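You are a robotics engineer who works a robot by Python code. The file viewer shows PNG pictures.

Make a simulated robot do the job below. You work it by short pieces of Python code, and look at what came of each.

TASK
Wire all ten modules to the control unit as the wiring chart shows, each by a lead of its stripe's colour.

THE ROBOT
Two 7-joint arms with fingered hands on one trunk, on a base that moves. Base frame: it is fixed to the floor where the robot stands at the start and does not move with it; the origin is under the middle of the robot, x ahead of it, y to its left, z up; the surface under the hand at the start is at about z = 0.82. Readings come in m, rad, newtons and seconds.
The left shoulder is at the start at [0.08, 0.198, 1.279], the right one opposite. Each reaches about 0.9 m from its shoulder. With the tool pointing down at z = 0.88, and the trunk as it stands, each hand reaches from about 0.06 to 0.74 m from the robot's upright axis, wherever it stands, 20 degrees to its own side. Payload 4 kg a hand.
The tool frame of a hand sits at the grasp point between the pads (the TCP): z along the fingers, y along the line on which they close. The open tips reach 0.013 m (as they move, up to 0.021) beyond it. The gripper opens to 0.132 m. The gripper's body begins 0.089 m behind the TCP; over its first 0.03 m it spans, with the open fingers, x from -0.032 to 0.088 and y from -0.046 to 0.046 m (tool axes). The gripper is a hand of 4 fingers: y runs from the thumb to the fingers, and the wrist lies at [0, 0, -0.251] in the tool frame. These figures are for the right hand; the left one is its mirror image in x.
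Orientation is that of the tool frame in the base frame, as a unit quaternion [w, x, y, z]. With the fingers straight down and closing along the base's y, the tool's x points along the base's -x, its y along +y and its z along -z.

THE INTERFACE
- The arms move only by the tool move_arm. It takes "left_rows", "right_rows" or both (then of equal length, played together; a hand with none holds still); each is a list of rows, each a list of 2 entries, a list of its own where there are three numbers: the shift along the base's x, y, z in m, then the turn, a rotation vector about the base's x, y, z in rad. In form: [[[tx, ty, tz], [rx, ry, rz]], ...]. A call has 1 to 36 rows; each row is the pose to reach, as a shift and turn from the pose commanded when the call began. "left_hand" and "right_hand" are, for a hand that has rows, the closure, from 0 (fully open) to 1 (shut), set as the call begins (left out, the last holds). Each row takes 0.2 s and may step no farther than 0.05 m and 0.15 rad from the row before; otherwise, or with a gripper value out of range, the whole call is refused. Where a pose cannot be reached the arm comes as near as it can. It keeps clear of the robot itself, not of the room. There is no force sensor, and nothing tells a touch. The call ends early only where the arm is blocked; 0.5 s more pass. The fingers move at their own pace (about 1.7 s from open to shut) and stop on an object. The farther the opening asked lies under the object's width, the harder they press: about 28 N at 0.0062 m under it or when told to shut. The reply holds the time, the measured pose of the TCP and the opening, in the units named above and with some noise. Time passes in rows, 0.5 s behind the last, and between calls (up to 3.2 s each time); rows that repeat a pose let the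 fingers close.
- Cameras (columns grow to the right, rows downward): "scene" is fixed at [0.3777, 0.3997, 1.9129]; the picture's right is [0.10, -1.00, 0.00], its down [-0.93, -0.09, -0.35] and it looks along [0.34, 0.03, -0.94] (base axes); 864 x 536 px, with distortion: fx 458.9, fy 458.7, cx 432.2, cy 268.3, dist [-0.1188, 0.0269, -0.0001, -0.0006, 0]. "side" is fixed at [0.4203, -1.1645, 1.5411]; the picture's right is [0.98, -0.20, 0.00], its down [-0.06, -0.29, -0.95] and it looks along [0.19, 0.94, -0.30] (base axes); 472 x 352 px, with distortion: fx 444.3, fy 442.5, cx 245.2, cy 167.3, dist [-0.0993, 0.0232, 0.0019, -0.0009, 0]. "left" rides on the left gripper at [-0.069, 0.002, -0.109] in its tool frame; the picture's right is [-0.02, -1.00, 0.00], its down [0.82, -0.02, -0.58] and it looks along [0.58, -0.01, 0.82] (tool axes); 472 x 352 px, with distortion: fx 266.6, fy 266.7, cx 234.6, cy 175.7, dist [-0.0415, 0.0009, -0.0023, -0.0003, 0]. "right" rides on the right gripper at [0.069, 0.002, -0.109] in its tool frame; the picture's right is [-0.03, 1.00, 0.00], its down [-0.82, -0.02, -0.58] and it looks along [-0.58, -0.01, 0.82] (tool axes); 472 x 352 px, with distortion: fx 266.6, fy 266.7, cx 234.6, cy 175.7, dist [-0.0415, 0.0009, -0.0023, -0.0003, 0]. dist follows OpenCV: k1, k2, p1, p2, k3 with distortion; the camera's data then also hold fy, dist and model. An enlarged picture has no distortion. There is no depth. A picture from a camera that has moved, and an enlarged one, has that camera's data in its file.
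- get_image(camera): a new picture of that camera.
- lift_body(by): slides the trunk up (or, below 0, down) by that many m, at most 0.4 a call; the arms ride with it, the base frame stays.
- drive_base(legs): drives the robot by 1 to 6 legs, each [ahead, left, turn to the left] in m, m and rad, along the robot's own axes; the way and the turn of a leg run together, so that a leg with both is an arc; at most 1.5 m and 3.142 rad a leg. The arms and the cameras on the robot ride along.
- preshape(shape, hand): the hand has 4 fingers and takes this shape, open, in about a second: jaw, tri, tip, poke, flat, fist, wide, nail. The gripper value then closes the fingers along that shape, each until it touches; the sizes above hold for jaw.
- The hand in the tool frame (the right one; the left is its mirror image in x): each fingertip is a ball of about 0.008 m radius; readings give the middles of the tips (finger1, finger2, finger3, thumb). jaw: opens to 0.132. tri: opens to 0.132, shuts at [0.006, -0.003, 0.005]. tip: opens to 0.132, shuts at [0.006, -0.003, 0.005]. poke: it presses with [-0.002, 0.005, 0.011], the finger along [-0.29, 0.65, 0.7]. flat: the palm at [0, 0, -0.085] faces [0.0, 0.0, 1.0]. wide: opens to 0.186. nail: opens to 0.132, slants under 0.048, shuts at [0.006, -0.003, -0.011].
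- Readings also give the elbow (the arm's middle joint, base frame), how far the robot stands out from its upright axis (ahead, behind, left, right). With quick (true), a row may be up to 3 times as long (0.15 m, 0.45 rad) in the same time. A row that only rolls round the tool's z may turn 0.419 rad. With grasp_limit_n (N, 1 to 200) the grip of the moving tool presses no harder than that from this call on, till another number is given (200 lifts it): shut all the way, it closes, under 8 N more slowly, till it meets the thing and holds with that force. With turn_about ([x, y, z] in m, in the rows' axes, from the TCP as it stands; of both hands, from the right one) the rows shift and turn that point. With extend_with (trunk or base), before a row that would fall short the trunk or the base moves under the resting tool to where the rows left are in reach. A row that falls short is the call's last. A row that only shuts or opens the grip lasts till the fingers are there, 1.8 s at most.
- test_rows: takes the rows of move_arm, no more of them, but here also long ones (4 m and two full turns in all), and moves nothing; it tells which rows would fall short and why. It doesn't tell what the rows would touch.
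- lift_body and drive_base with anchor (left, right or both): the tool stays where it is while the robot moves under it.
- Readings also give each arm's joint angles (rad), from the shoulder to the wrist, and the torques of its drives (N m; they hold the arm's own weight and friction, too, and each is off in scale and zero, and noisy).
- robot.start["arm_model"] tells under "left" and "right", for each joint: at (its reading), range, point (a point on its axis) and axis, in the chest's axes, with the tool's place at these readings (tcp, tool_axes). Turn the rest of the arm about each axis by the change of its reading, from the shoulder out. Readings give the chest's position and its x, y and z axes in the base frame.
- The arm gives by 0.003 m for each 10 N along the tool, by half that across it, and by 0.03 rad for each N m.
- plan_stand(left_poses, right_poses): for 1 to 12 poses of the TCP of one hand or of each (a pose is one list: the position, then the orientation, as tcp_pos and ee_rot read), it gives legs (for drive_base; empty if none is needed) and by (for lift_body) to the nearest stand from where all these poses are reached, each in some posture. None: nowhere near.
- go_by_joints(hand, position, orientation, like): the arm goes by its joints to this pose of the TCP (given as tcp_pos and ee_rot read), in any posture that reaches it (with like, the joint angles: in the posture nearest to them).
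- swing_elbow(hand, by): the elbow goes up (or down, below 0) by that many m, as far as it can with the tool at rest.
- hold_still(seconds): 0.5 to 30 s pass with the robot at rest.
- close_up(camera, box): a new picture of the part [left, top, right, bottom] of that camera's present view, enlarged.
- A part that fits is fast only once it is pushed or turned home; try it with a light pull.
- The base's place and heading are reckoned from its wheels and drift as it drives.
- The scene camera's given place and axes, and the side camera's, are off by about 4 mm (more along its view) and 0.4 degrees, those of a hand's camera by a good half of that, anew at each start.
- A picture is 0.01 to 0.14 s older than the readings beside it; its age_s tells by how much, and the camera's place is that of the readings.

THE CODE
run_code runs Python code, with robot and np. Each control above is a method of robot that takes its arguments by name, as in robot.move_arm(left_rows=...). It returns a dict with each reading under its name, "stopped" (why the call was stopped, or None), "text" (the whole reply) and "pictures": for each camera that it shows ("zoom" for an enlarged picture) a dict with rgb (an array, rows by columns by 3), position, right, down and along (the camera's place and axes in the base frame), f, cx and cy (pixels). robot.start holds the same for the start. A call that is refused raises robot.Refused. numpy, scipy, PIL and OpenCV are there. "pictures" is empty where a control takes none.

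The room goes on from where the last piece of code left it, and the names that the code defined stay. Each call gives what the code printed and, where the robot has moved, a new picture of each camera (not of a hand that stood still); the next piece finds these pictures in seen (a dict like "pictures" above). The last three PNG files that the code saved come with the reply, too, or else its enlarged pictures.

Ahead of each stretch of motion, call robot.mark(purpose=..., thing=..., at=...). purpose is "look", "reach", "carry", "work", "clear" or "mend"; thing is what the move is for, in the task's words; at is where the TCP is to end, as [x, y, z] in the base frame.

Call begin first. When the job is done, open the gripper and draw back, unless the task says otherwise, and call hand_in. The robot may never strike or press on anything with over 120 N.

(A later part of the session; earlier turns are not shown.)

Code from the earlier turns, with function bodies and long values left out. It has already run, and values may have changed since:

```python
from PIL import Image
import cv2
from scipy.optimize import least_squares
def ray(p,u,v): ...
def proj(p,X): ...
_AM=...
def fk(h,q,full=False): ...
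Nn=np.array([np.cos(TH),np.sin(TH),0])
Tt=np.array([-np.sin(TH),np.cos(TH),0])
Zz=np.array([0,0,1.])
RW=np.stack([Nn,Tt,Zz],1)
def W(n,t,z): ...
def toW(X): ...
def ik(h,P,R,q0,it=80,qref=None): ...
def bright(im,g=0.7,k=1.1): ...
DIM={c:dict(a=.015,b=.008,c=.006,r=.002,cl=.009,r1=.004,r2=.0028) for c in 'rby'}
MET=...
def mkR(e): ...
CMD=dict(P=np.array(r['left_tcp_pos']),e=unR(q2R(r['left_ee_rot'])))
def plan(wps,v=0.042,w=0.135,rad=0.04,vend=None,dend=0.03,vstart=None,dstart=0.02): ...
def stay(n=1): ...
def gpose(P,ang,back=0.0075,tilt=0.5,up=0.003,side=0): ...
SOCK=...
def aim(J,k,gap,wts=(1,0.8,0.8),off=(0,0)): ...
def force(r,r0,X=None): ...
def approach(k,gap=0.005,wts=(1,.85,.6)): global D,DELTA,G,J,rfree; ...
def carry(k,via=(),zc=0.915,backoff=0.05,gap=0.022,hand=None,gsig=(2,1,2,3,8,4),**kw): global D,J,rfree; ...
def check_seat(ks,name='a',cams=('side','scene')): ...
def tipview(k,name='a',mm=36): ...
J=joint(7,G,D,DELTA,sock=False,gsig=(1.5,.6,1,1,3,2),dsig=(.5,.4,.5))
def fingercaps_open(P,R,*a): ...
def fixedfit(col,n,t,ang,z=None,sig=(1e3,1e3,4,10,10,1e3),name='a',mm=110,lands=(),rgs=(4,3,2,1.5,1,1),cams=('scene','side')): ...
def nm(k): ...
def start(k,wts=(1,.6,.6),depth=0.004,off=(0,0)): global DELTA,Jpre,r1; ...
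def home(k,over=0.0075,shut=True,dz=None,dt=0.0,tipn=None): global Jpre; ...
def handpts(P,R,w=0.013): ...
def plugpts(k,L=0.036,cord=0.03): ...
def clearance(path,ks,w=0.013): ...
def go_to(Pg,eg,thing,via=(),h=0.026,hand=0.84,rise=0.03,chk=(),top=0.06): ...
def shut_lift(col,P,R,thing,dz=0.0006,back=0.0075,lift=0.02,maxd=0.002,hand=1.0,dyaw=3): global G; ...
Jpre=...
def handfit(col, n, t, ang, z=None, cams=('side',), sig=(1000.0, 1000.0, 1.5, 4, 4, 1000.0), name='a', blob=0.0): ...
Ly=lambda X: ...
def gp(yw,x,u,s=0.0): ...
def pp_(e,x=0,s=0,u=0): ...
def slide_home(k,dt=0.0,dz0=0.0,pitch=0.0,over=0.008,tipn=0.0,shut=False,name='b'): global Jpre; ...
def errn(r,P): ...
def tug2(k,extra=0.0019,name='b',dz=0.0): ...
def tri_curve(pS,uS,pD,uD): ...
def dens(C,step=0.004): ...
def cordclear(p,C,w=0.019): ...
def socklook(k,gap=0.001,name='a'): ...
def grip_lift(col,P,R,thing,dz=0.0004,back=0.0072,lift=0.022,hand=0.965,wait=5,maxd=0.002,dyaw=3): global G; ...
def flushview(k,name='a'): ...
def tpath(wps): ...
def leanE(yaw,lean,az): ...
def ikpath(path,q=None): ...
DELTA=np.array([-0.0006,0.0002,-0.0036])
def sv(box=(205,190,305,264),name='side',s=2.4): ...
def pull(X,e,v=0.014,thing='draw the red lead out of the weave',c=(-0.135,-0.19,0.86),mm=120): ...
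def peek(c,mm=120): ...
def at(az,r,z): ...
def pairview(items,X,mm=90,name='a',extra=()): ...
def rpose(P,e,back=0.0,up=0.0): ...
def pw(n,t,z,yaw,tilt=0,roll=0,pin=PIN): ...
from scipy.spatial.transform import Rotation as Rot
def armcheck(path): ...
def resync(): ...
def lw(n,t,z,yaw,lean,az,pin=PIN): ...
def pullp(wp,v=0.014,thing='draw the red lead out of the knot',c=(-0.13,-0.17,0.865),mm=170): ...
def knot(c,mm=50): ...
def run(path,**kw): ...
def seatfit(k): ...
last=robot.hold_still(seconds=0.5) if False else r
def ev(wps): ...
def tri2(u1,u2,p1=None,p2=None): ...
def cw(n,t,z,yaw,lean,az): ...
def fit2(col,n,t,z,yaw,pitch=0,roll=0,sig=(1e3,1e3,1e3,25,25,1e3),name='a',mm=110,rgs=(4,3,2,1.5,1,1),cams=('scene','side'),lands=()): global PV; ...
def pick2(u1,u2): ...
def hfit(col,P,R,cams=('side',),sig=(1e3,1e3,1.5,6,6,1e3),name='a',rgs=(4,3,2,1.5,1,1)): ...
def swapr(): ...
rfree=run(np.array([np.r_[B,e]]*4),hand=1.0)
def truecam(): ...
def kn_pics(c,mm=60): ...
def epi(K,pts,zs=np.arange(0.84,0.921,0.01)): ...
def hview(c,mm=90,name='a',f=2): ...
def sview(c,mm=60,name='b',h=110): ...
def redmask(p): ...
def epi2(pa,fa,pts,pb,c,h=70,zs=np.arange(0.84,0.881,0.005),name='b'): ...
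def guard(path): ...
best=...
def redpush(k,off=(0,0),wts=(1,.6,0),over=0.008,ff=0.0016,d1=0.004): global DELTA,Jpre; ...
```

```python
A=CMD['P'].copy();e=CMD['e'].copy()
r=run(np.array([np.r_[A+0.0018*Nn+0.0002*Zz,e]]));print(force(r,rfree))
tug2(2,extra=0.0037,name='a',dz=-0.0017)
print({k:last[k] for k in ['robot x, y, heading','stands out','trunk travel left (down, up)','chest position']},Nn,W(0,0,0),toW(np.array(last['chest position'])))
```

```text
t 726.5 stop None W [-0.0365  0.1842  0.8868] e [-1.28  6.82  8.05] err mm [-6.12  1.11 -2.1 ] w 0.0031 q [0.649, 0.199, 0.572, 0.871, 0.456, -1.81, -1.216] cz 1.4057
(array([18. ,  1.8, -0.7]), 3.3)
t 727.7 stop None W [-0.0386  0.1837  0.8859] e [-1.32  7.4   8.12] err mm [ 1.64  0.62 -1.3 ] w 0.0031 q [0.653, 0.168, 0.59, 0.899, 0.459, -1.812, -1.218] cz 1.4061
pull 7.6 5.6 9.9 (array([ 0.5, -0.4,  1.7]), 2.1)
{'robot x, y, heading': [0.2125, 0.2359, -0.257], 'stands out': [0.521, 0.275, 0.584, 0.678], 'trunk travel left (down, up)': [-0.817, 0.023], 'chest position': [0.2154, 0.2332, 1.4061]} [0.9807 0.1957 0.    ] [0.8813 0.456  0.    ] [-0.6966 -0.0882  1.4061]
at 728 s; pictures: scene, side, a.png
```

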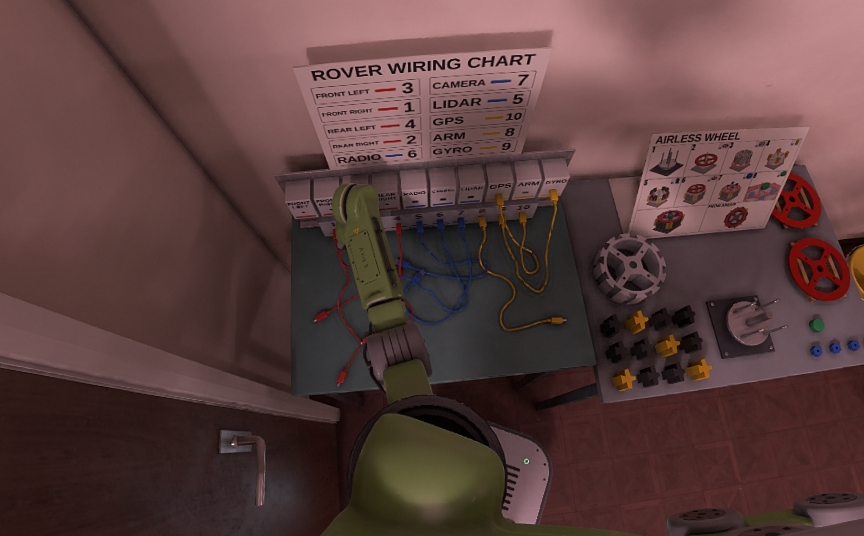

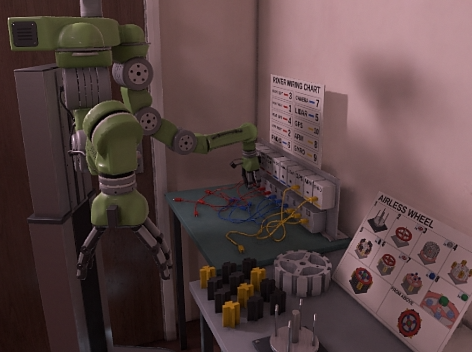

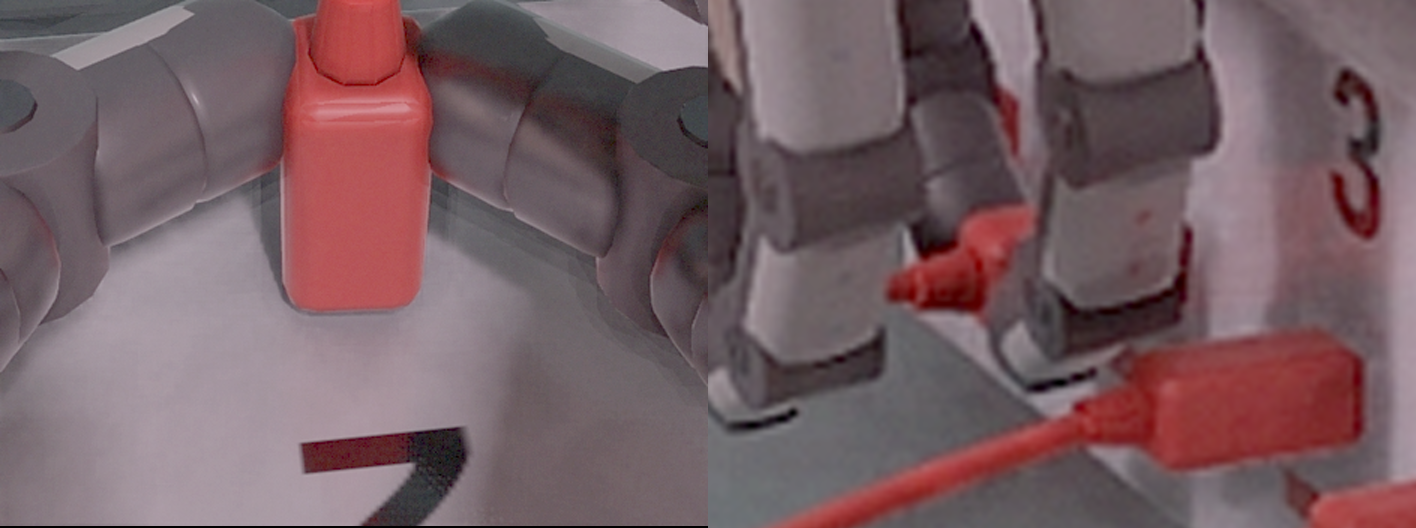

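```python
r=run(np.array([np.r_[CMD['P']-0.0024*Nn,CMD['e']]]));print(force(r,rfree))
tipview(2,'a',mm=50)
Rb=np.array(last['chest axes']).T;c0=np.array(last['chest position'])
def family(P,e,c=c0,q0=None):
    q0=np.array(last['left_joint angles']) if q0 is None else q0;out=[]
    Pc_,Rc_=Rb.T@(P-c),Rb.T@mkR(e);q,er=ik('left',Pc_,Rc_,q0,it=300)
    for q2 in np.arange(-1.1,0.61,0.15):
        def f(x):
            qq=np.r_[x[0],q2,x[1:]];p,r_=fk('left',qq);return np.r_[p-Pc_,0.3*Rot.from_matrix(Rc_@r_.T).as_rotvec()]
        lo,hi=np.delete(_AM['left']['rng'],1,0).T
        s=least_squares(f,np.clip(np.delete(q,1),lo+1e-3,hi-1e-3),bounds=(lo,hi))
        if s.cost<1e-7:
            qq=np.r_[s.x[0],q2,s.x[1:]];pts=fk('left',qq,True)[2];out.append((qq,pts))
            print(qq.round(2),pts[2].round(3),pts[3].round(3))
    return q,out
for nm_,(n,t,yaw) in dict(R4L=(-0.335,0.02,-90),R3b=(-0.30,0.16,120),R2b=(-0.37,0.225,150)).items():
    Pg_,eg_=gpose(W(n,t,0.846),yaw);print(nm_);q,_=family(Pg_,eg_);print(' nearest',q.round(2),fk('left',q,True)[2][2].round(3))
```

```text
t 728.2 stop None W [-0.0389  0.1839  0.8861] e [-1.32  7.4   8.12] err mm [ 3.77  0.78 -1.1 ] w 0.0031 q [0.653, 0.159, 0.595, 0.906, 0.461, -1.813, -1.218] cz 1.4064
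(array([-3.4,  0.8,  2.7]), 1.5)
R4L
[ 0.42 -1.1   1.22  1.37  0.57 -1.79 -2.55] [-0.06   0.135 -0.076] [-0.009  0.157 -0.238]
[ 0.42 -0.95  0.96  1.56  0.63 -1.91 -2.49] [-0.048  0.14  -0.097] [-0.013  0.156 -0.265]
[ 0.42 -0.8   0.7   1.74  0.68 -2.01 -2.44] [-0.033  0.147 -0.117] [-0.015  0.155 -0.287]
[ 0.42 -0.65  0.44  1.91  0.73 -2.1  -2.39] [-0.016  0.154 -0.133] [-0.015  0.155 -0.305]
[ 0.42 -0.5   0.17  2.07  0.77 -2.17 -2.35] [ 0.003  0.163 -0.147] [-0.014  0.155 -0.318]
[ 0.42 -0.35 -0.11  2.22  0.79 -2.2  -2.33] [ 0.024  0.172 -0.157] [-0.014  0.155 -0.324]
[ 0.42 -0.2  -0.41  2.37  0.78 -2.19 -2.34] [ 0.047  0.182 -0.164] [-0.014  0.155 -0.322]
 nearest [ 0.42 -0.8   0.71  1.73  0.68 -2.01 -2.44] [-0.034  0.146 -0.116]
R3b
[ 0.76 -0.95  1.39  1.02  0.54 -1.77  0.76] [-0.022  0.101 -0.097] [ 0.054  0.174 -0.233]
[ 0.76 -0.8   1.09  1.28  0.61 -1.92  0.84] [-0.01   0.113 -0.117] [ 0.05   0.17  -0.267]
[ 0.76 -0.65  0.81  1.5   0.68 -2.05  0.9 ] [ 0.003  0.126 -0.133] [ 0.049  0.169 -0.293]
[ 0.76 -0.5   0.53  1.7   0.74 -2.15  0.96] [ 0.019  0.14  -0.147] [ 0.049  0.169 -0.314]
[ 0.76 -0.35  0.25  1.87  0.78 -2.22  1.  ] [ 0.035  0.156 -0.157] [ 0.05   0.17  -0.328]
[ 0.76 -0.2  -0.04  2.04  0.81 -2.27  1.03] [ 0.053  0.173 -0.164] [ 0.05   0.17  -0.336]
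[ 0.76 -0.05 -0.33  2.18  0.81 -2.27  1.03] [ 0.071  0.19  -0.167] [ 0.05   0.17  -0.336]
 nearest [ 0.76 -0.77  1.03  1.33  0.63 -1.95  0.85] [-0.008  0.115 -0.12 ]
R2b
[ 1.13 -1.1   1.56  0.93  0.5  -1.67  0.88] [ 0.013  0.06  -0.076] [ 0.059  0.157 -0.21 ]
[ 1.13 -0.95  1.25  1.21  0.57 -1.83  0.95] [ 0.018  0.072 -0.097] [ 0.055  0.149 -0.247]
[ 1.13 -0.8   0.97  1.43  0.64 -1.97  1.01] [ 0.025  0.087 -0.117] [ 0.053  0.145 -0.276]
[ 1.13 -0.65  0.7   1.63  0.7  -2.08  1.07] [ 0.033  0.104 -0.133] [ 0.053  0.145 -0.299]
[ 1.13 -0.5   0.43  1.81  0.75 -2.17  1.13] [ 0.042  0.123 -0.147] [ 0.053  0.145 -0.317]
[ 1.13 -0.35  0.15  1.98  0.79 -2.23  1.17] [ 0.052  0.144 -0.157] [ 0.054  0.146 -0.329]
[ 1.13 -0.2  -0.14  2.13  0.81 -2.26  1.18] [ 0.063  0.166 -0.164] [ 0.054  0.146 -0.334]
[ 1.13 -0.05 -0.44  2.28  0.8  -2.25  1.18] [ 0.073  0.188 -0.167] [ 0.054  0.146 -0.332]
 nearest [ 1.13 -0.84  1.04  1.38  0.62 -1.94  1.  ] [ 0.023  0.083 -0.112]
at 728 s; pictures: scene, side, a.png
```

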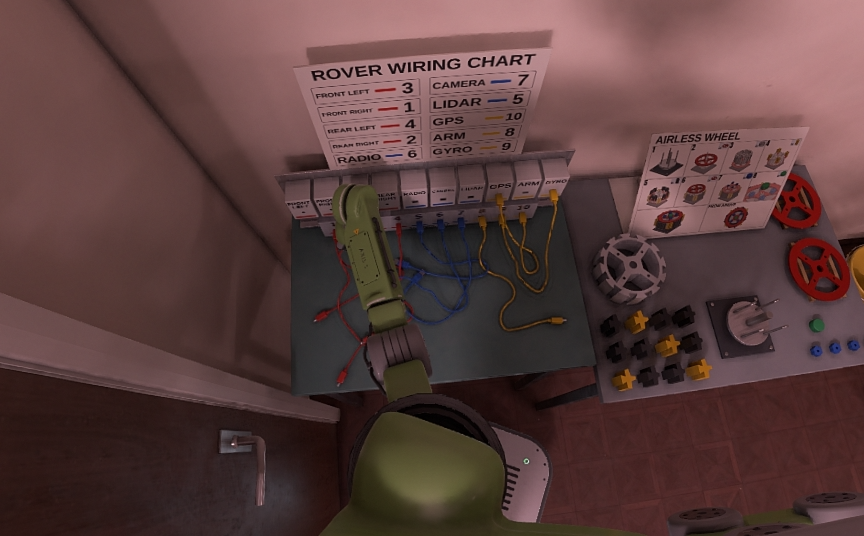

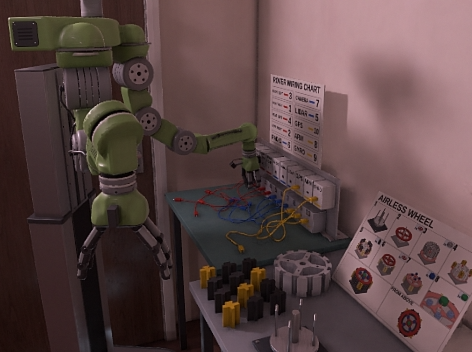

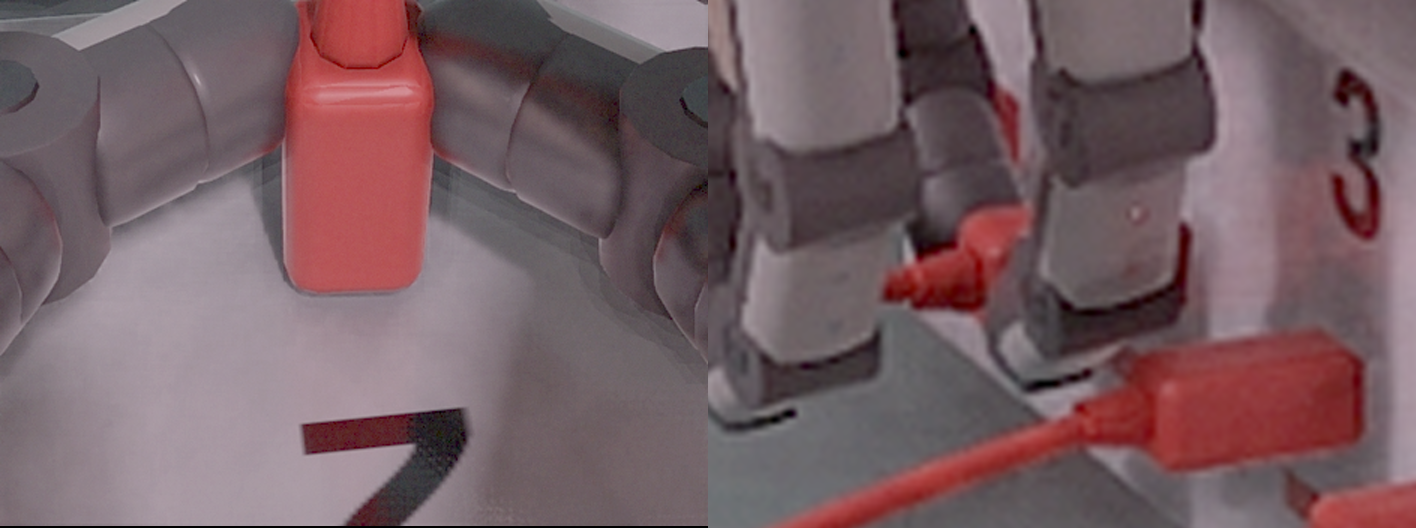

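```python
swapr();print(DIM['r']['b'])
check_seat([8,9,10,'GPS','GYRO'],'a')
K=kn_pics((-0.06,-0.19,0.92),60)
X=W(-0.06,-0.19,0.92)
Image.fromarray(cv2.resize(bright(K['scene']['rgb'],.5)[K['to'][1]:K['to'][1]+300,K['to'][0]:K['to'][0]+450],None,fx=3,fy=3,interpolation=cv2.INTER_CUBIC)).save('c.png')
b=K['side'];Image.fromarray(cv2.resize(bright(b['rgb'],.5),None,fx=2.5,fy=2.5,interpolation=cv2.INTER_CUBIC)).save('b.png')
```

```text
0.0068689636971274925
8 front gap mm 1.65 t,z [-1.1  0.5] [ 3.3 -2.  -0.5] 0.25 157 0.13
9 front gap mm 1.55 t,z [0.6 0.1] [-1.7  0.5 -0.3] 0.25 158 0.13
10 front gap mm -0.12 t,z [0.3 0.3] [-0.3 -0.3 -0.7] 0.21 161 0.11
GPS front gap mm -0.13 t,z [-0.2 -0.2] [ 0.1  0.8 -1. ] 0.17 172 0.1
GYRO front gap mm -0.13 t,z [ 0.  -0.2] [-0.1  0.6 -0.4] 0.2 168 0.1
at 728 s; pictures: a.png, c.png, b.png
```

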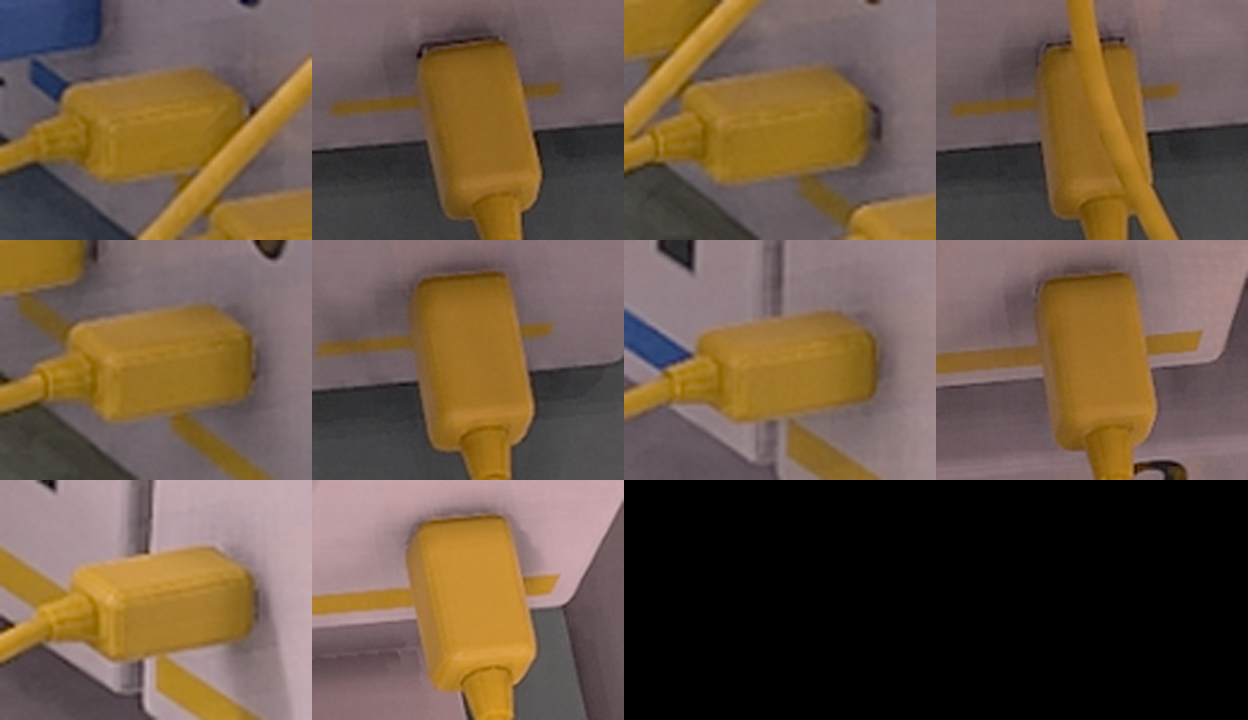

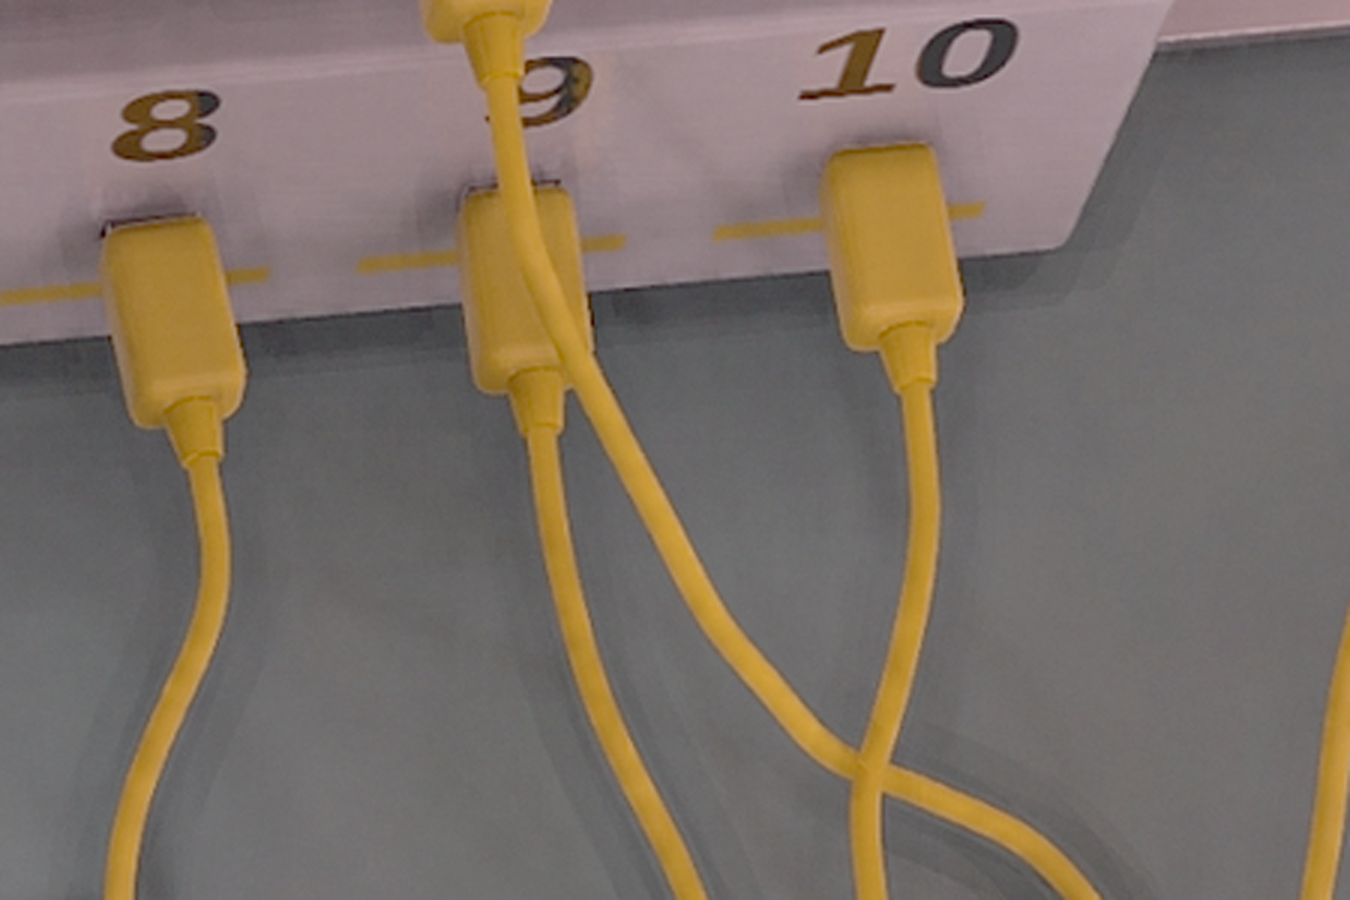

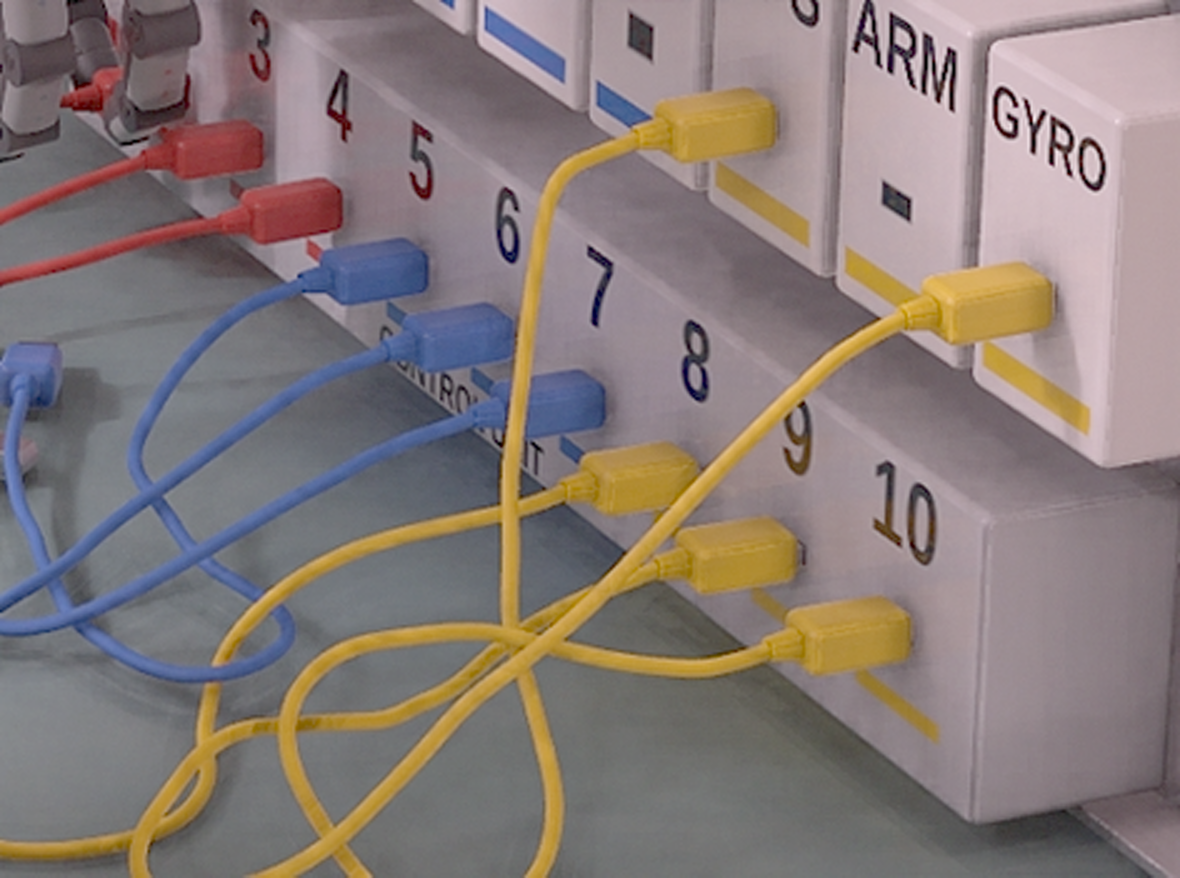

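```python
def colmask(p,col):
    a=p['rgb'].astype(float)+1;r,g,b=a[...,0],a[...,1],a[...,2]
    return {'y':(r>2.2*b)&(g>1.5*b)&(g>0.45*r),'r':(r>1.9*g)&(r>1.9*b)&(r>25),'b':(b>1.35*r)&(b>1.15*g)}[col]
def rayhits(K,pts,col,zs=np.arange(0.836,1.0,0.0005)):
    m=colmask(K['side'],col);out=[]
    for u in pts:
        o,d=ray(K['scene'],*((np.array(u)+0.5)/3-0.5+K['to']));X=np.array([o+d*(z-o[2])/d[2] for z in zs]);uu=np.round(proj(K['side'],X)).astype(int)
        ok=(uu[:,0]>=0)&(uu[:,0]<m.shape[1])&(uu[:,1]>=0)&(uu[:,1]<m.shape[0]);h=np.zeros(len(zs),bool);h[ok]=m[uu[ok,1],uu[ok,0]]
        ed=np.flatnonzero(np.diff(np.r_[0,h,0]));c=[toW(X[(a+b-1)//2]).round(3).tolist()+[int(b-a)] for a,b in zip(ed[::2],ed[1::2])];print(u,c);out.append(c)
    return out
_=rayhits(K,[(505,100),(512,170),(525,245),(565,340),(620,440),(690,580),(770,700),(830,755),(1000,825),(545,500),(575,630),(650,810),(215,560),(165,720),(125,850),(922,520),(895,690)],'y')
```

```text
(505, 100) [[0.026, -0.188, 0.858, 32], [0.005, -0.179, 0.901, 4], [0.001, -0.177, 0.907, 2], [0.001, -0.177, 0.909, 1], [-0.003, -0.176, 0.915, 9], [-0.038, -0.161, 0.984, 8]]
(512, 170) [[0.024, -0.191, 0.84, 17], [0.015, -0.188, 0.857, 35], [-0.01, -0.176, 0.909, 9], [-0.047, -0.16, 0.982, 9]]
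(525, 245) [[0.003, -0.188, 0.857, 35], [-0.009, -0.183, 0.881, 33], [-0.019, -0.178, 0.903, 9], [-0.056, -0.161, 0.979, 9]]
(565, 340) [[-0.013, -0.191, 0.858, 11], [-0.025, -0.186, 0.883, 33], [-0.034, -0.181, 0.903, 36], [-0.064, -0.167, 0.967, 12]]
(620, 440) [[-0.03, -0.196, 0.86, 11], [-0.043, -0.19, 0.888, 23], [-0.052, -0.185, 0.907, 31], [-0.071, -0.176, 0.95, 12]]
(690, 580) [[-0.056, -0.201, 0.867, 12], [-0.063, -0.197, 0.884, 11], [-0.074, -0.191, 0.909, 10], [-0.08, -0.188, 0.924, 15]]
(770, 700) [[-0.081, -0.206, 0.881, 20], [-0.088, -0.202, 0.898, 21], [-0.093, -0.199, 0.911, 9]]
(830, 755) [[-0.087, -0.215, 0.873, 1], [-0.087, -0.214, 0.874, 2], [-0.091, -0.212, 0.884, 34], [-0.103, -0.205, 0.913, 8]]
(1000, 825) [[-0.093, -0.241, 0.855, 2], [-0.097, -0.238, 0.866, 37], [-0.101, -0.236, 0.876, 1], [-0.107, -0.231, 0.892, 29], [-0.119, -0.223, 0.922, 8]]
(545, 500) [[-0.037, -0.185, 0.856, 12], [-0.047, -0.18, 0.879, 13], [-0.057, -0.175, 0.902, 13], [-0.07, -0.169, 0.93, 16]]
(575, 630) [[-0.063, -0.183, 0.869, 32], [-0.076, -0.177, 0.899, 21], [-0.078, -0.175, 0.905, 2]]
(650, 810) [[-0.089, -0.19, 0.864, 20], [-0.094, -0.188, 0.877, 9], [-0.104, -0.182, 0.902, 8]]
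(215, 560) [[-0.034, -0.139, 0.84, 13], [-0.039, -0.138, 0.85, 17], [-0.053, -0.132, 0.881, 24]]
(165, 720) [[-0.058, -0.129, 0.838, 9], [-0.061, -0.128, 0.846, 9], [-0.073, -0.123, 0.873, 9]]
(125, 850) [[-0.079, -0.12, 0.843, 10], [-0.089, -0.116, 0.867, 8]]
(922, 520) [[-0.055, -0.232, 0.879, 11], [-0.066, -0.225, 0.904, 18], [-0.075, -0.22, 0.924, 28], [-0.09, -0.21, 0.959, 14]]
(895, 690) [[-0.084, -0.221, 0.888, 29], [-0.095, -0.214, 0.915, 23]]
at 728 s; pictures: none, as the robot has not moved
```

```python
def poly(pts,n=8):
    p=np.array([W(*x) for x in pts]);return np.concatenate([np.linspace(a,b,n,endpoint=False) for a,b in zip(p[:-1],p[1:])]+[p[-1:]])
GPSC=poly([(-0.038,-0.161,0.984),(-0.056,-0.161,0.979),(-0.064,-0.167,0.967),(-0.071,-0.176,0.95),(-0.080,-0.188,0.924),(-0.088,-0.202,0.898),(-0.091,-0.212,0.884),(-0.097,-0.238,0.866)])
Y1P=poly([(-0.036,-0.234,0.881),(-0.055,-0.232,0.879),(-0.084,-0.221,0.888),(-0.12,-0.214,0.892),(-0.14,-0.222,0.875)])
def cordclear(path,Q,w):
    best=(9,0,None)
    for i,p in enumerate(np.atleast_2d(path)):
        C,rc=handpts(p[:3]+RW@DELTA,mkR(p[3:]),w);d=np.linalg.norm(C[:,None]-Q[None],axis=2)-rc[:,None]-0.003;j=np.unravel_index(d.argmin(),d.shape)
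        if d.min()<best[0]: best=(d.min(),i,toW(Q[j[1]]).round(3).tolist())
    return round(best[0]*1e3,1),best[1],best[2]
for k,nb in ((9,['GPS','GYRO',8,10]),(8,['GPS',7,9])):
    print('port',k)
    for yaw in (0,):
        for tl in (0,10,20,30,40):
            for rl in ((0,12,18) if k==9 else (0,-12,-18)):
                P_,e_=pw(-0.0285,SOCK[k][1],0.881,yaw,tl,rl);p_=np.r_[P_,e_][None]
                c_=clearance(p_,nb,0.0185);print(yaw,tl,rl,{a:float(b[0]) for a,b in c_.items()},cordclear(p_,GPSC,0.0185)[::2],cordclear(p_,Y1P,0.0185)[0])
```

```text
port 9
0 0 0 {'GPS': -14.9, 'GYRO': 50.5, 8: 4.8, 10: 4.8} (np.float64(-10.8), [-0.038, -0.161, 0.984]) 3.5
0 0 12 {'GPS': -10.7, 'GYRO': 26.6, 8: 12.0, 10: -1.8} (np.float64(-13.1), [-0.063, -0.166, 0.968]) -3.2
0 0 18 {'GPS': 0.5, 'GYRO': 13.6, 8: 15.0, 10: -5.5} (np.float64(-13.3), [-0.065, -0.168, 0.965]) -5.8
0 10 0 {'GPS': -7.8, 'GYRO': 53.0, 8: 5.3, 10: 5.3} (np.float64(-11.0), [-0.042, -0.161, 0.983]) -1.8
0 10 12 {'GPS': -4.5, 'GYRO': 30.6, 8: 12.5, 10: -1.4} (np.float64(-4.9), [-0.042, -0.161, 0.983]) -7.7
0 10 18 {'GPS': 6.7, 'GYRO': 18.4, 8: 15.4, 10: -5.0} (np.float64(-4.7), [-0.069, -0.174, 0.954]) -9.9
0 20 0 {'GPS': -4.9, 'GYRO': 57.4, 8: 4.6, 10: 4.6} (np.float64(-10.0), [-0.058, -0.162, 0.976]) -6.1
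0 20 12 {'GPS': -4.3, 'GYRO': 32.6, 8: 11.3, 10: -3.4} (np.float64(-10.9), [-0.062, -0.166, 0.97]) -12.4
0 20 18 {'GPS': 6.7, 'GYRO': 17.6, 8: 15.1, 10: -7.7} (np.float64(-6.4), [-0.065, -0.168, 0.965]) -12.4
0 30 0 {'GPS': 6.3, 'GYRO': 59.5, 8: 2.7, 10: 2.7} (np.float64(-0.1), [-0.064, -0.167, 0.967]) -10.4
0 30 12 {'GPS': 6.8, 'GYRO': 36.3, 8: 9.8, 10: -5.4} (np.float64(-6.8), [-0.067, -0.172, 0.958]) -11.3
0 30 18 {'GPS': 13.6, 'GYRO': 23.2, 8: 13.1, 10: -7.9} (np.float64(-10.5), [-0.069, -0.174, 0.954]) -8.3
0 40 0 {'GPS': 23.8, 'GYRO': 66.0, 8: 2.2, 10: 2.2} (np.float64(1.7), [-0.092, -0.218, 0.88]) -11.7
0 40 12 {'GPS': 24.8, 'GYRO': 46.0, 8: 9.6, 10: -4.3} (np.float64(2.8), [-0.071, -0.176, 0.95]) -5.9
0 40 18 {'GPS': 28.9, 'GYRO': 37.0, 8: 12.9, 10: -4.5} (np.float64(-2.3), [-0.072, -0.178, 0.947]) -3.0
port 8
0 0 0 {'GPS': -13.1, 7: 4.8, 9: 4.8} (np.float64(-11.3), [-0.065, -0.168, 0.965]) 43.7
0 0 -12 {'GPS': -3.0, 7: -1.8, 9: 12.0} (np.float64(0.7), [-0.068, -0.173, 0.956]) 51.6
0 0 -18 {'GPS': 7.5, 7: -5.5, 9: 15.0} (np.float64(3.8), [-0.072, -0.178, 0.947]) 54.8
0 10 0 {'GPS': -6.1, 7: 5.3, 9: 5.3} (np.float64(-9.0), [-0.042, -0.161, 0.983]) 38.8
0 10 -12 {'GPS': 3.3, 7: -1.4, 9: 12.5} (np.float64(1.7), [-0.075, -0.182, 0.937]) 48.5
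0 10 -18 {'GPS': 14.3, 7: -5.0, 9: 15.4} (np.float64(5.2), [-0.074, -0.18, 0.94]) 52.2
0 20 0 {'GPS': -3.7, 7: 4.6, 9: 4.6} (np.float64(-8.9), [-0.058, -0.162, 0.976]) 33.5
0 20 -12 {'GPS': 3.5, 7: -3.4, 9: 11.3} (np.float64(4.6), [-0.06, -0.164, 0.973]) 45.0
0 20 -18 {'GPS': 14.7, 7: -7.7, 9: 15.1} (np.float64(9.4), [-0.078, -0.185, 0.93]) 49.7
0 30 0 {'GPS': 6.8, 7: 2.7, 9: 2.7} (np.float64(-6.1), [-0.068, -0.173, 0.956]) 29.1
0 30 -12 {'GPS': 11.2, 7: -5.4, 9: 9.8} (np.float64(5.6), [-0.068, -0.173, 0.956]) 40.3
0 30 -18 {'GPS': 20.0, 7: -7.9, 9: 13.1} (np.float64(10.3), [-0.069, -0.174, 0.954]) 46.2
0 40 0 {'GPS': 24.1, 7: 2.2, 9: 2.2} (np.float64(-2.0), [-0.074, -0.18, 0.94]) 26.7
0 40 -12 {'GPS': 27.3, 7: -4.3, 9: 9.6} (np.float64(6.9), [-0.075, -0.182, 0.937]) 36.5
0 40 -18 {'GPS': 33.2, 7: -4.5, 9: 12.9} (np.float64(10.0), [-0.075, -0.182, 0.937]) 42.2
at 728 s; pictures: none, as the robot has not moved
```

```python
Pg,eg=pw(-0.0255,-0.130,0.8815,0,36,-3);c=toW(CMD['P']);e0=CMD['e'].copy()
wps=[(CMD['P']+0.045*Zz-0.004*Nn,e0),pw(-0.075,0.12,0.935,0,14,2),pw(-0.07,-0.07,0.925,0,34,-3),pw(-0.048,-0.130,0.912,0,36,-3),(Pg,eg)]
path=np.r_[stay(2),plan(wps,rad=0.03,vstart=0.014,dstart=0.012,vend=0.008,dend=0.02)]
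print(len(path),clearance(path[4:],[1,3,4,5,6,7,9,'GPS'],0.019),cordclear(path,GPSC,0.019),guard(path))
robot.mark(purpose='clear',thing='the seated plug in port 2',at=path[5,:3].tolist())
robot.mark(purpose='mend',thing='the loosened plug in port 8',at=Pg.tolist())
rfree=run(path,hand=0.835)
check_seat([1,2,3],'c')
tipview(8,'a',mm=60)
peek((-0.2,0.13,0.86),mm=250)
```

```text
17 {1: (np.float64(34.8), 0), 3: (np.float64(27.4), 0), 4: (np.float64(41.9), 3), 5: (np.float64(41.6), 4), 6: (np.float64(33.8), 6), 7: (np.float64(-2.1), 12), 9: (np.float64(2.1), 12), 'GPS': (np.float64(13.6), 11)} (np.float64(-9.8), 12, [-0.073, -0.179, 0.944]) (np.float64(0.0461), 10, np.float64(-2.0), np.float64(-1.21), np.float64(-0.71))
t 732.5 stop None W [-0.0418 -0.1282  0.8788] e [ 0.01 35.92 -2.82] err mm [ 1.34  0.91 -0.53] w 0.0211 q [0.0, -0.141, 0.593, 1.164, 0.087, -1.213, -0.738] cz 1.4071
1 front gap mm 0.04 t,z [0.2 0. ] [ 0.6 -1.6  1.4] 0.23 95 0.19
2 front gap mm -0.31 t,z [0.5 0. ] [-0.9 -2.1  2.8] 1.12 95 0.2
3 front gap mm 0.33 t,z [ 0.2 -0. ] [ 0.7 -1.2  1.5] 0.31 97 0.19
at 733 s; pictures: scene, left, side, a.png, b.png, c.png
```

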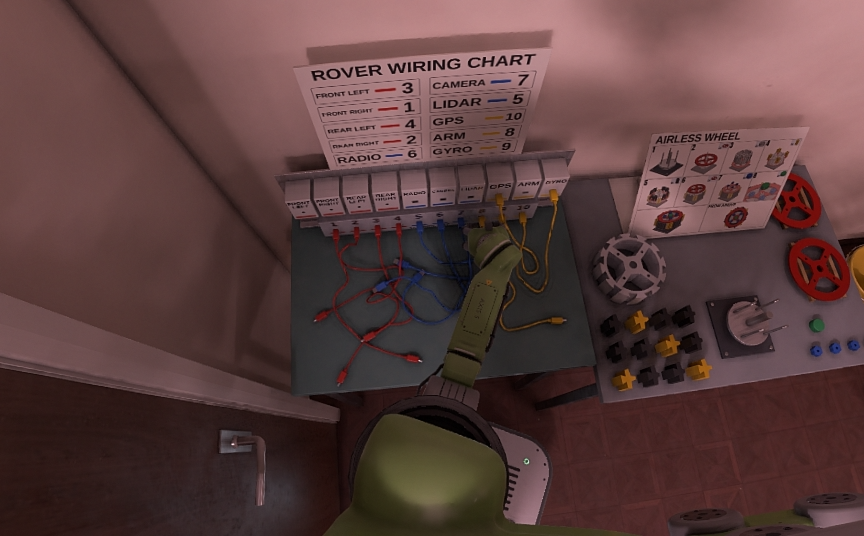

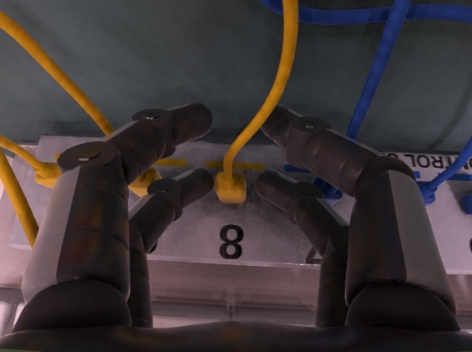

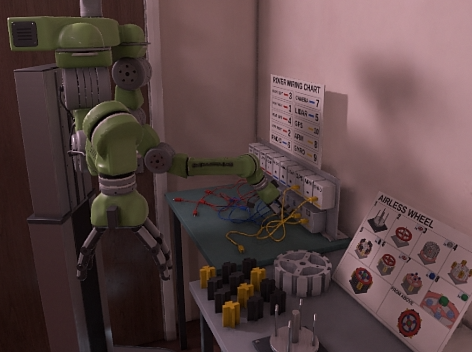

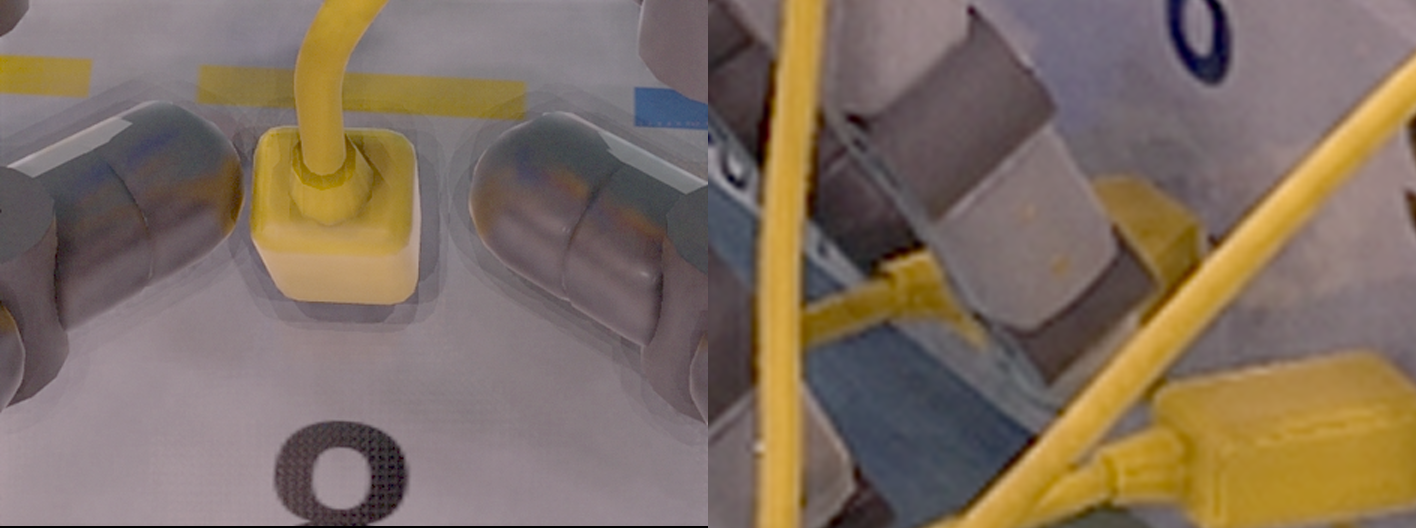

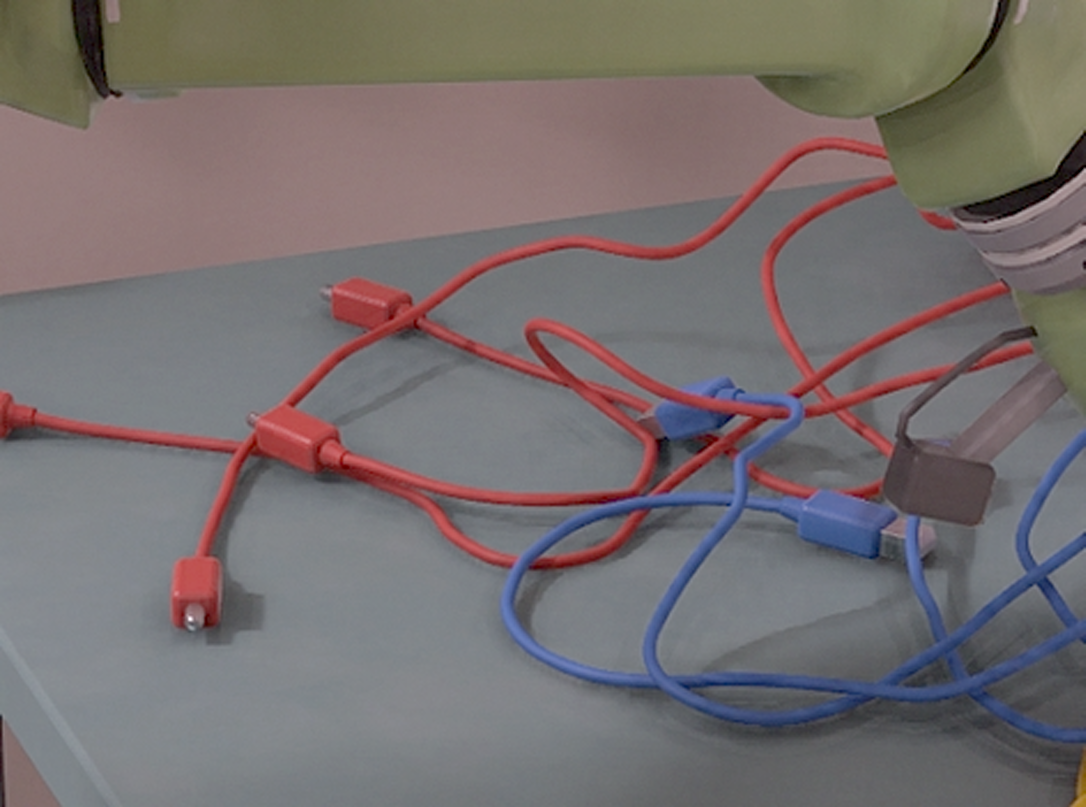

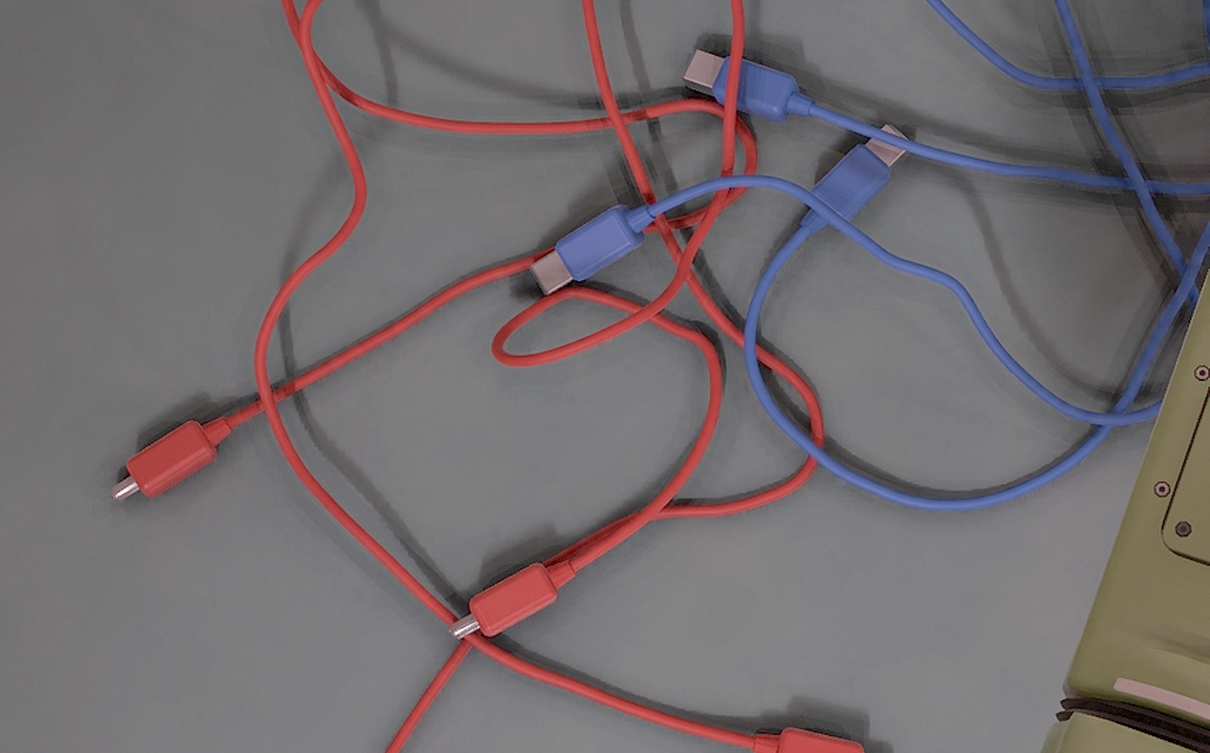

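```python
def repress(k,dt=0.0,dz=0.0,d=0.009,ff=0.0):
    global rfree
    A=CMD['P']+dt*Tt+dz*Zz;e=CMD['e'].copy();n=int(np.ceil(d/0.003))
    robot.mark(purpose='work',thing='press the plug home in '+nm(k),at=(A+0.002*Nn).tolist())
    r=run(np.array([np.r_[A,e]]*3+[np.r_[A+d*u*Nn+ff*u*Zz,e] for u in np.arange(1,n+1)/n]),hand=1.0);print('push',force(r,rfree),[t[1] for t in r['left_fingertips']]);tipview(k,'a',mm=60)
repress(8,dt=-0.0007,d=0.0085)
check_seat([8,7],'b',cams=('side',))
```

```text
t 734.9 stop None W [-0.0379 -0.1286  0.8776] e [-0.28 35.79 -2.72] err mm [-3.26  1.24 -1.73] w 0.0023 q [0.003, -0.105, 0.553, 1.166, 0.089, -1.213, -0.742] cz 1.4067
push (array([ 9.6,  0.1, -0.8]), 2.0) [0.0038, 0.0122, -0.0136, -0.0047]
8 front gap mm -0.28 t,z [-0.2 -0.4] [-0.6  0.2  0.3] 0.46 31 0.43
7 front gap mm -0.61 t,z [0. 0.] [-0.1 -0.7 -0. ] 0.29 8 1.89
at 735 s; pictures: scene, left, side, a.png, b.png
```

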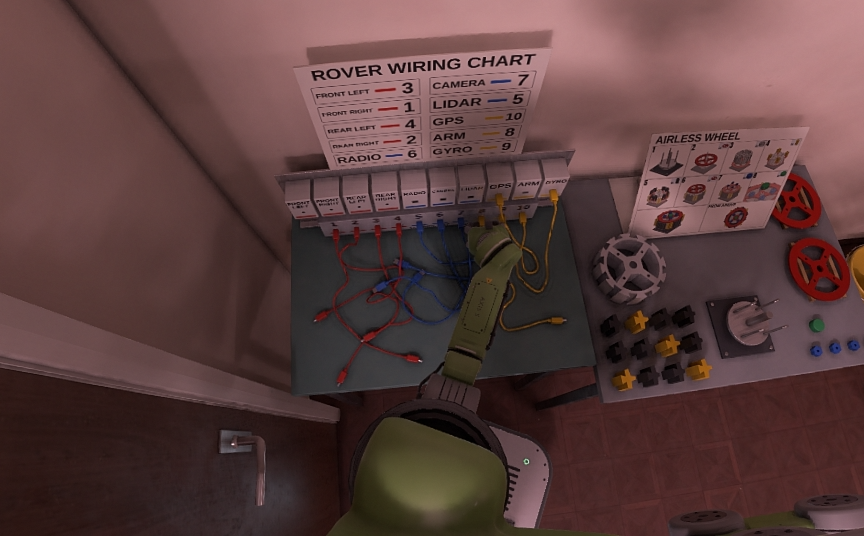

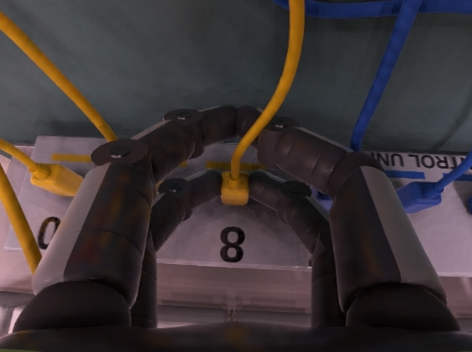

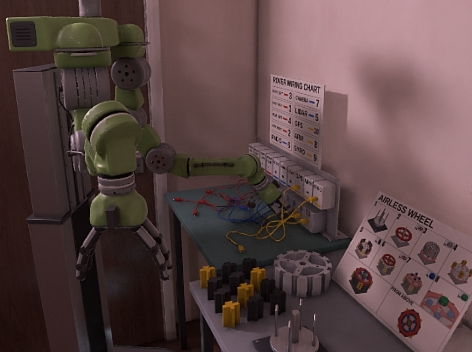

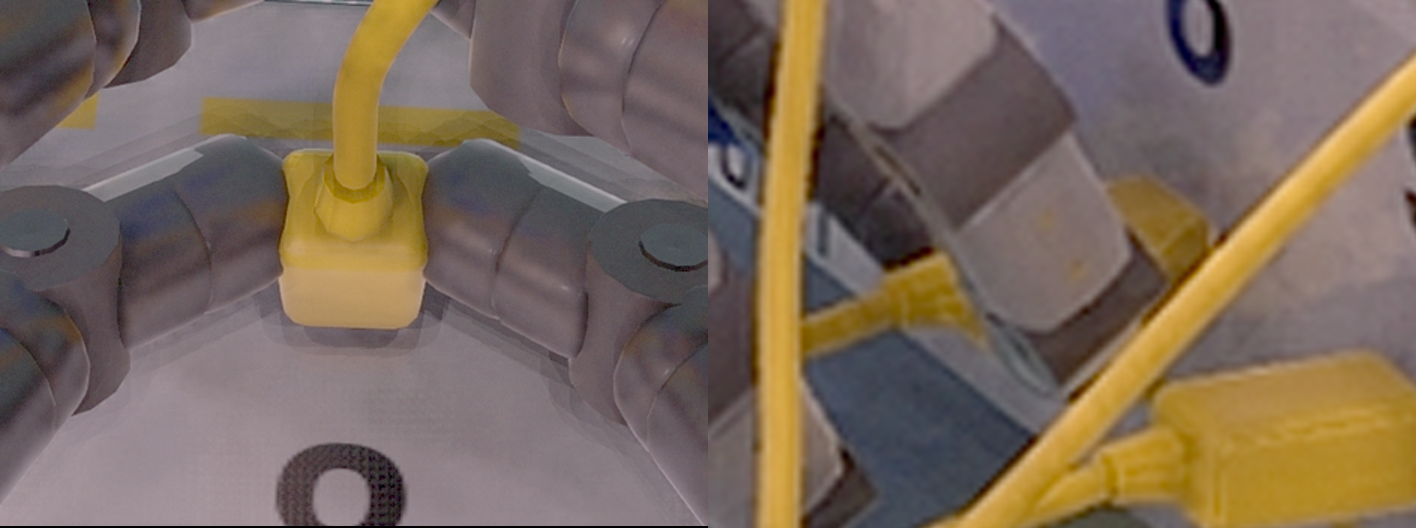

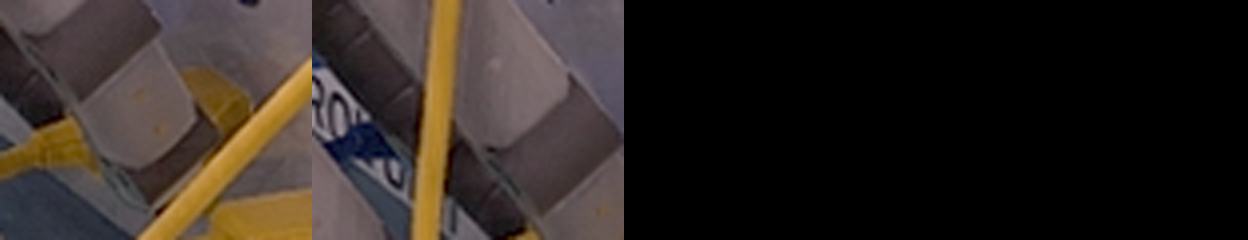

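```python
A=CMD['P'].copy();e=CMD['e'].copy()
r=run(np.array([np.r_[A+0.003*Nn+0.0012*Zz,e]]));print(force(r,rfree))
def tug3(k,target=-3.0,dz=0.0,name='a',kk=0.00052):
    F=force(last,rfree)[0][0];back=(F-target)*kk
    robot.mark(purpose='work',thing='light pull on the plug in '+nm(k),at=(CMD['P']-back*Nn).tolist())
    r=run(plan([(CMD['P']-back*Nn+dz*Zz,CMD['e']+[0,-0.3,0])],v=0.004));print('pull',round(back*1e3,1),force(r,rfree));tipview(k,name,mm=55)
tug3(8,dz=-0.0014)
check_seat([8],'b',cams=('side',))
```

```text
t 735.5 stop None W [-0.0382 -0.1289  0.8776] e [-0.21 35.57 -2.6 ] err mm [-6.53  0.89 -2.93] w 0.0023 q [0.007, -0.099, 0.552, 1.161, 0.093, -1.215, -0.747] cz 1.4071
(array([17.5,  0.2, -2.8]), 2.5)
t 736.8 stop None W [-0.0382 -0.1284  0.8781] e [-0.   35.81 -2.81] err mm [ 4.13  1.4  -1.03] w 0.0022 q [0.0, -0.12, 0.562, 1.182, 0.089, -1.22, -0.737] cz 1.4075
pull 10.7 (array([-5. , -0. ,  2.8]), 1.2)
8 front gap mm -1.08 t,z [-0.1 -0.1] [-0.9 -2.7  0.4] 0.53 32 0.42
at 737 s; pictures: scene, side, a.png, b.png
```

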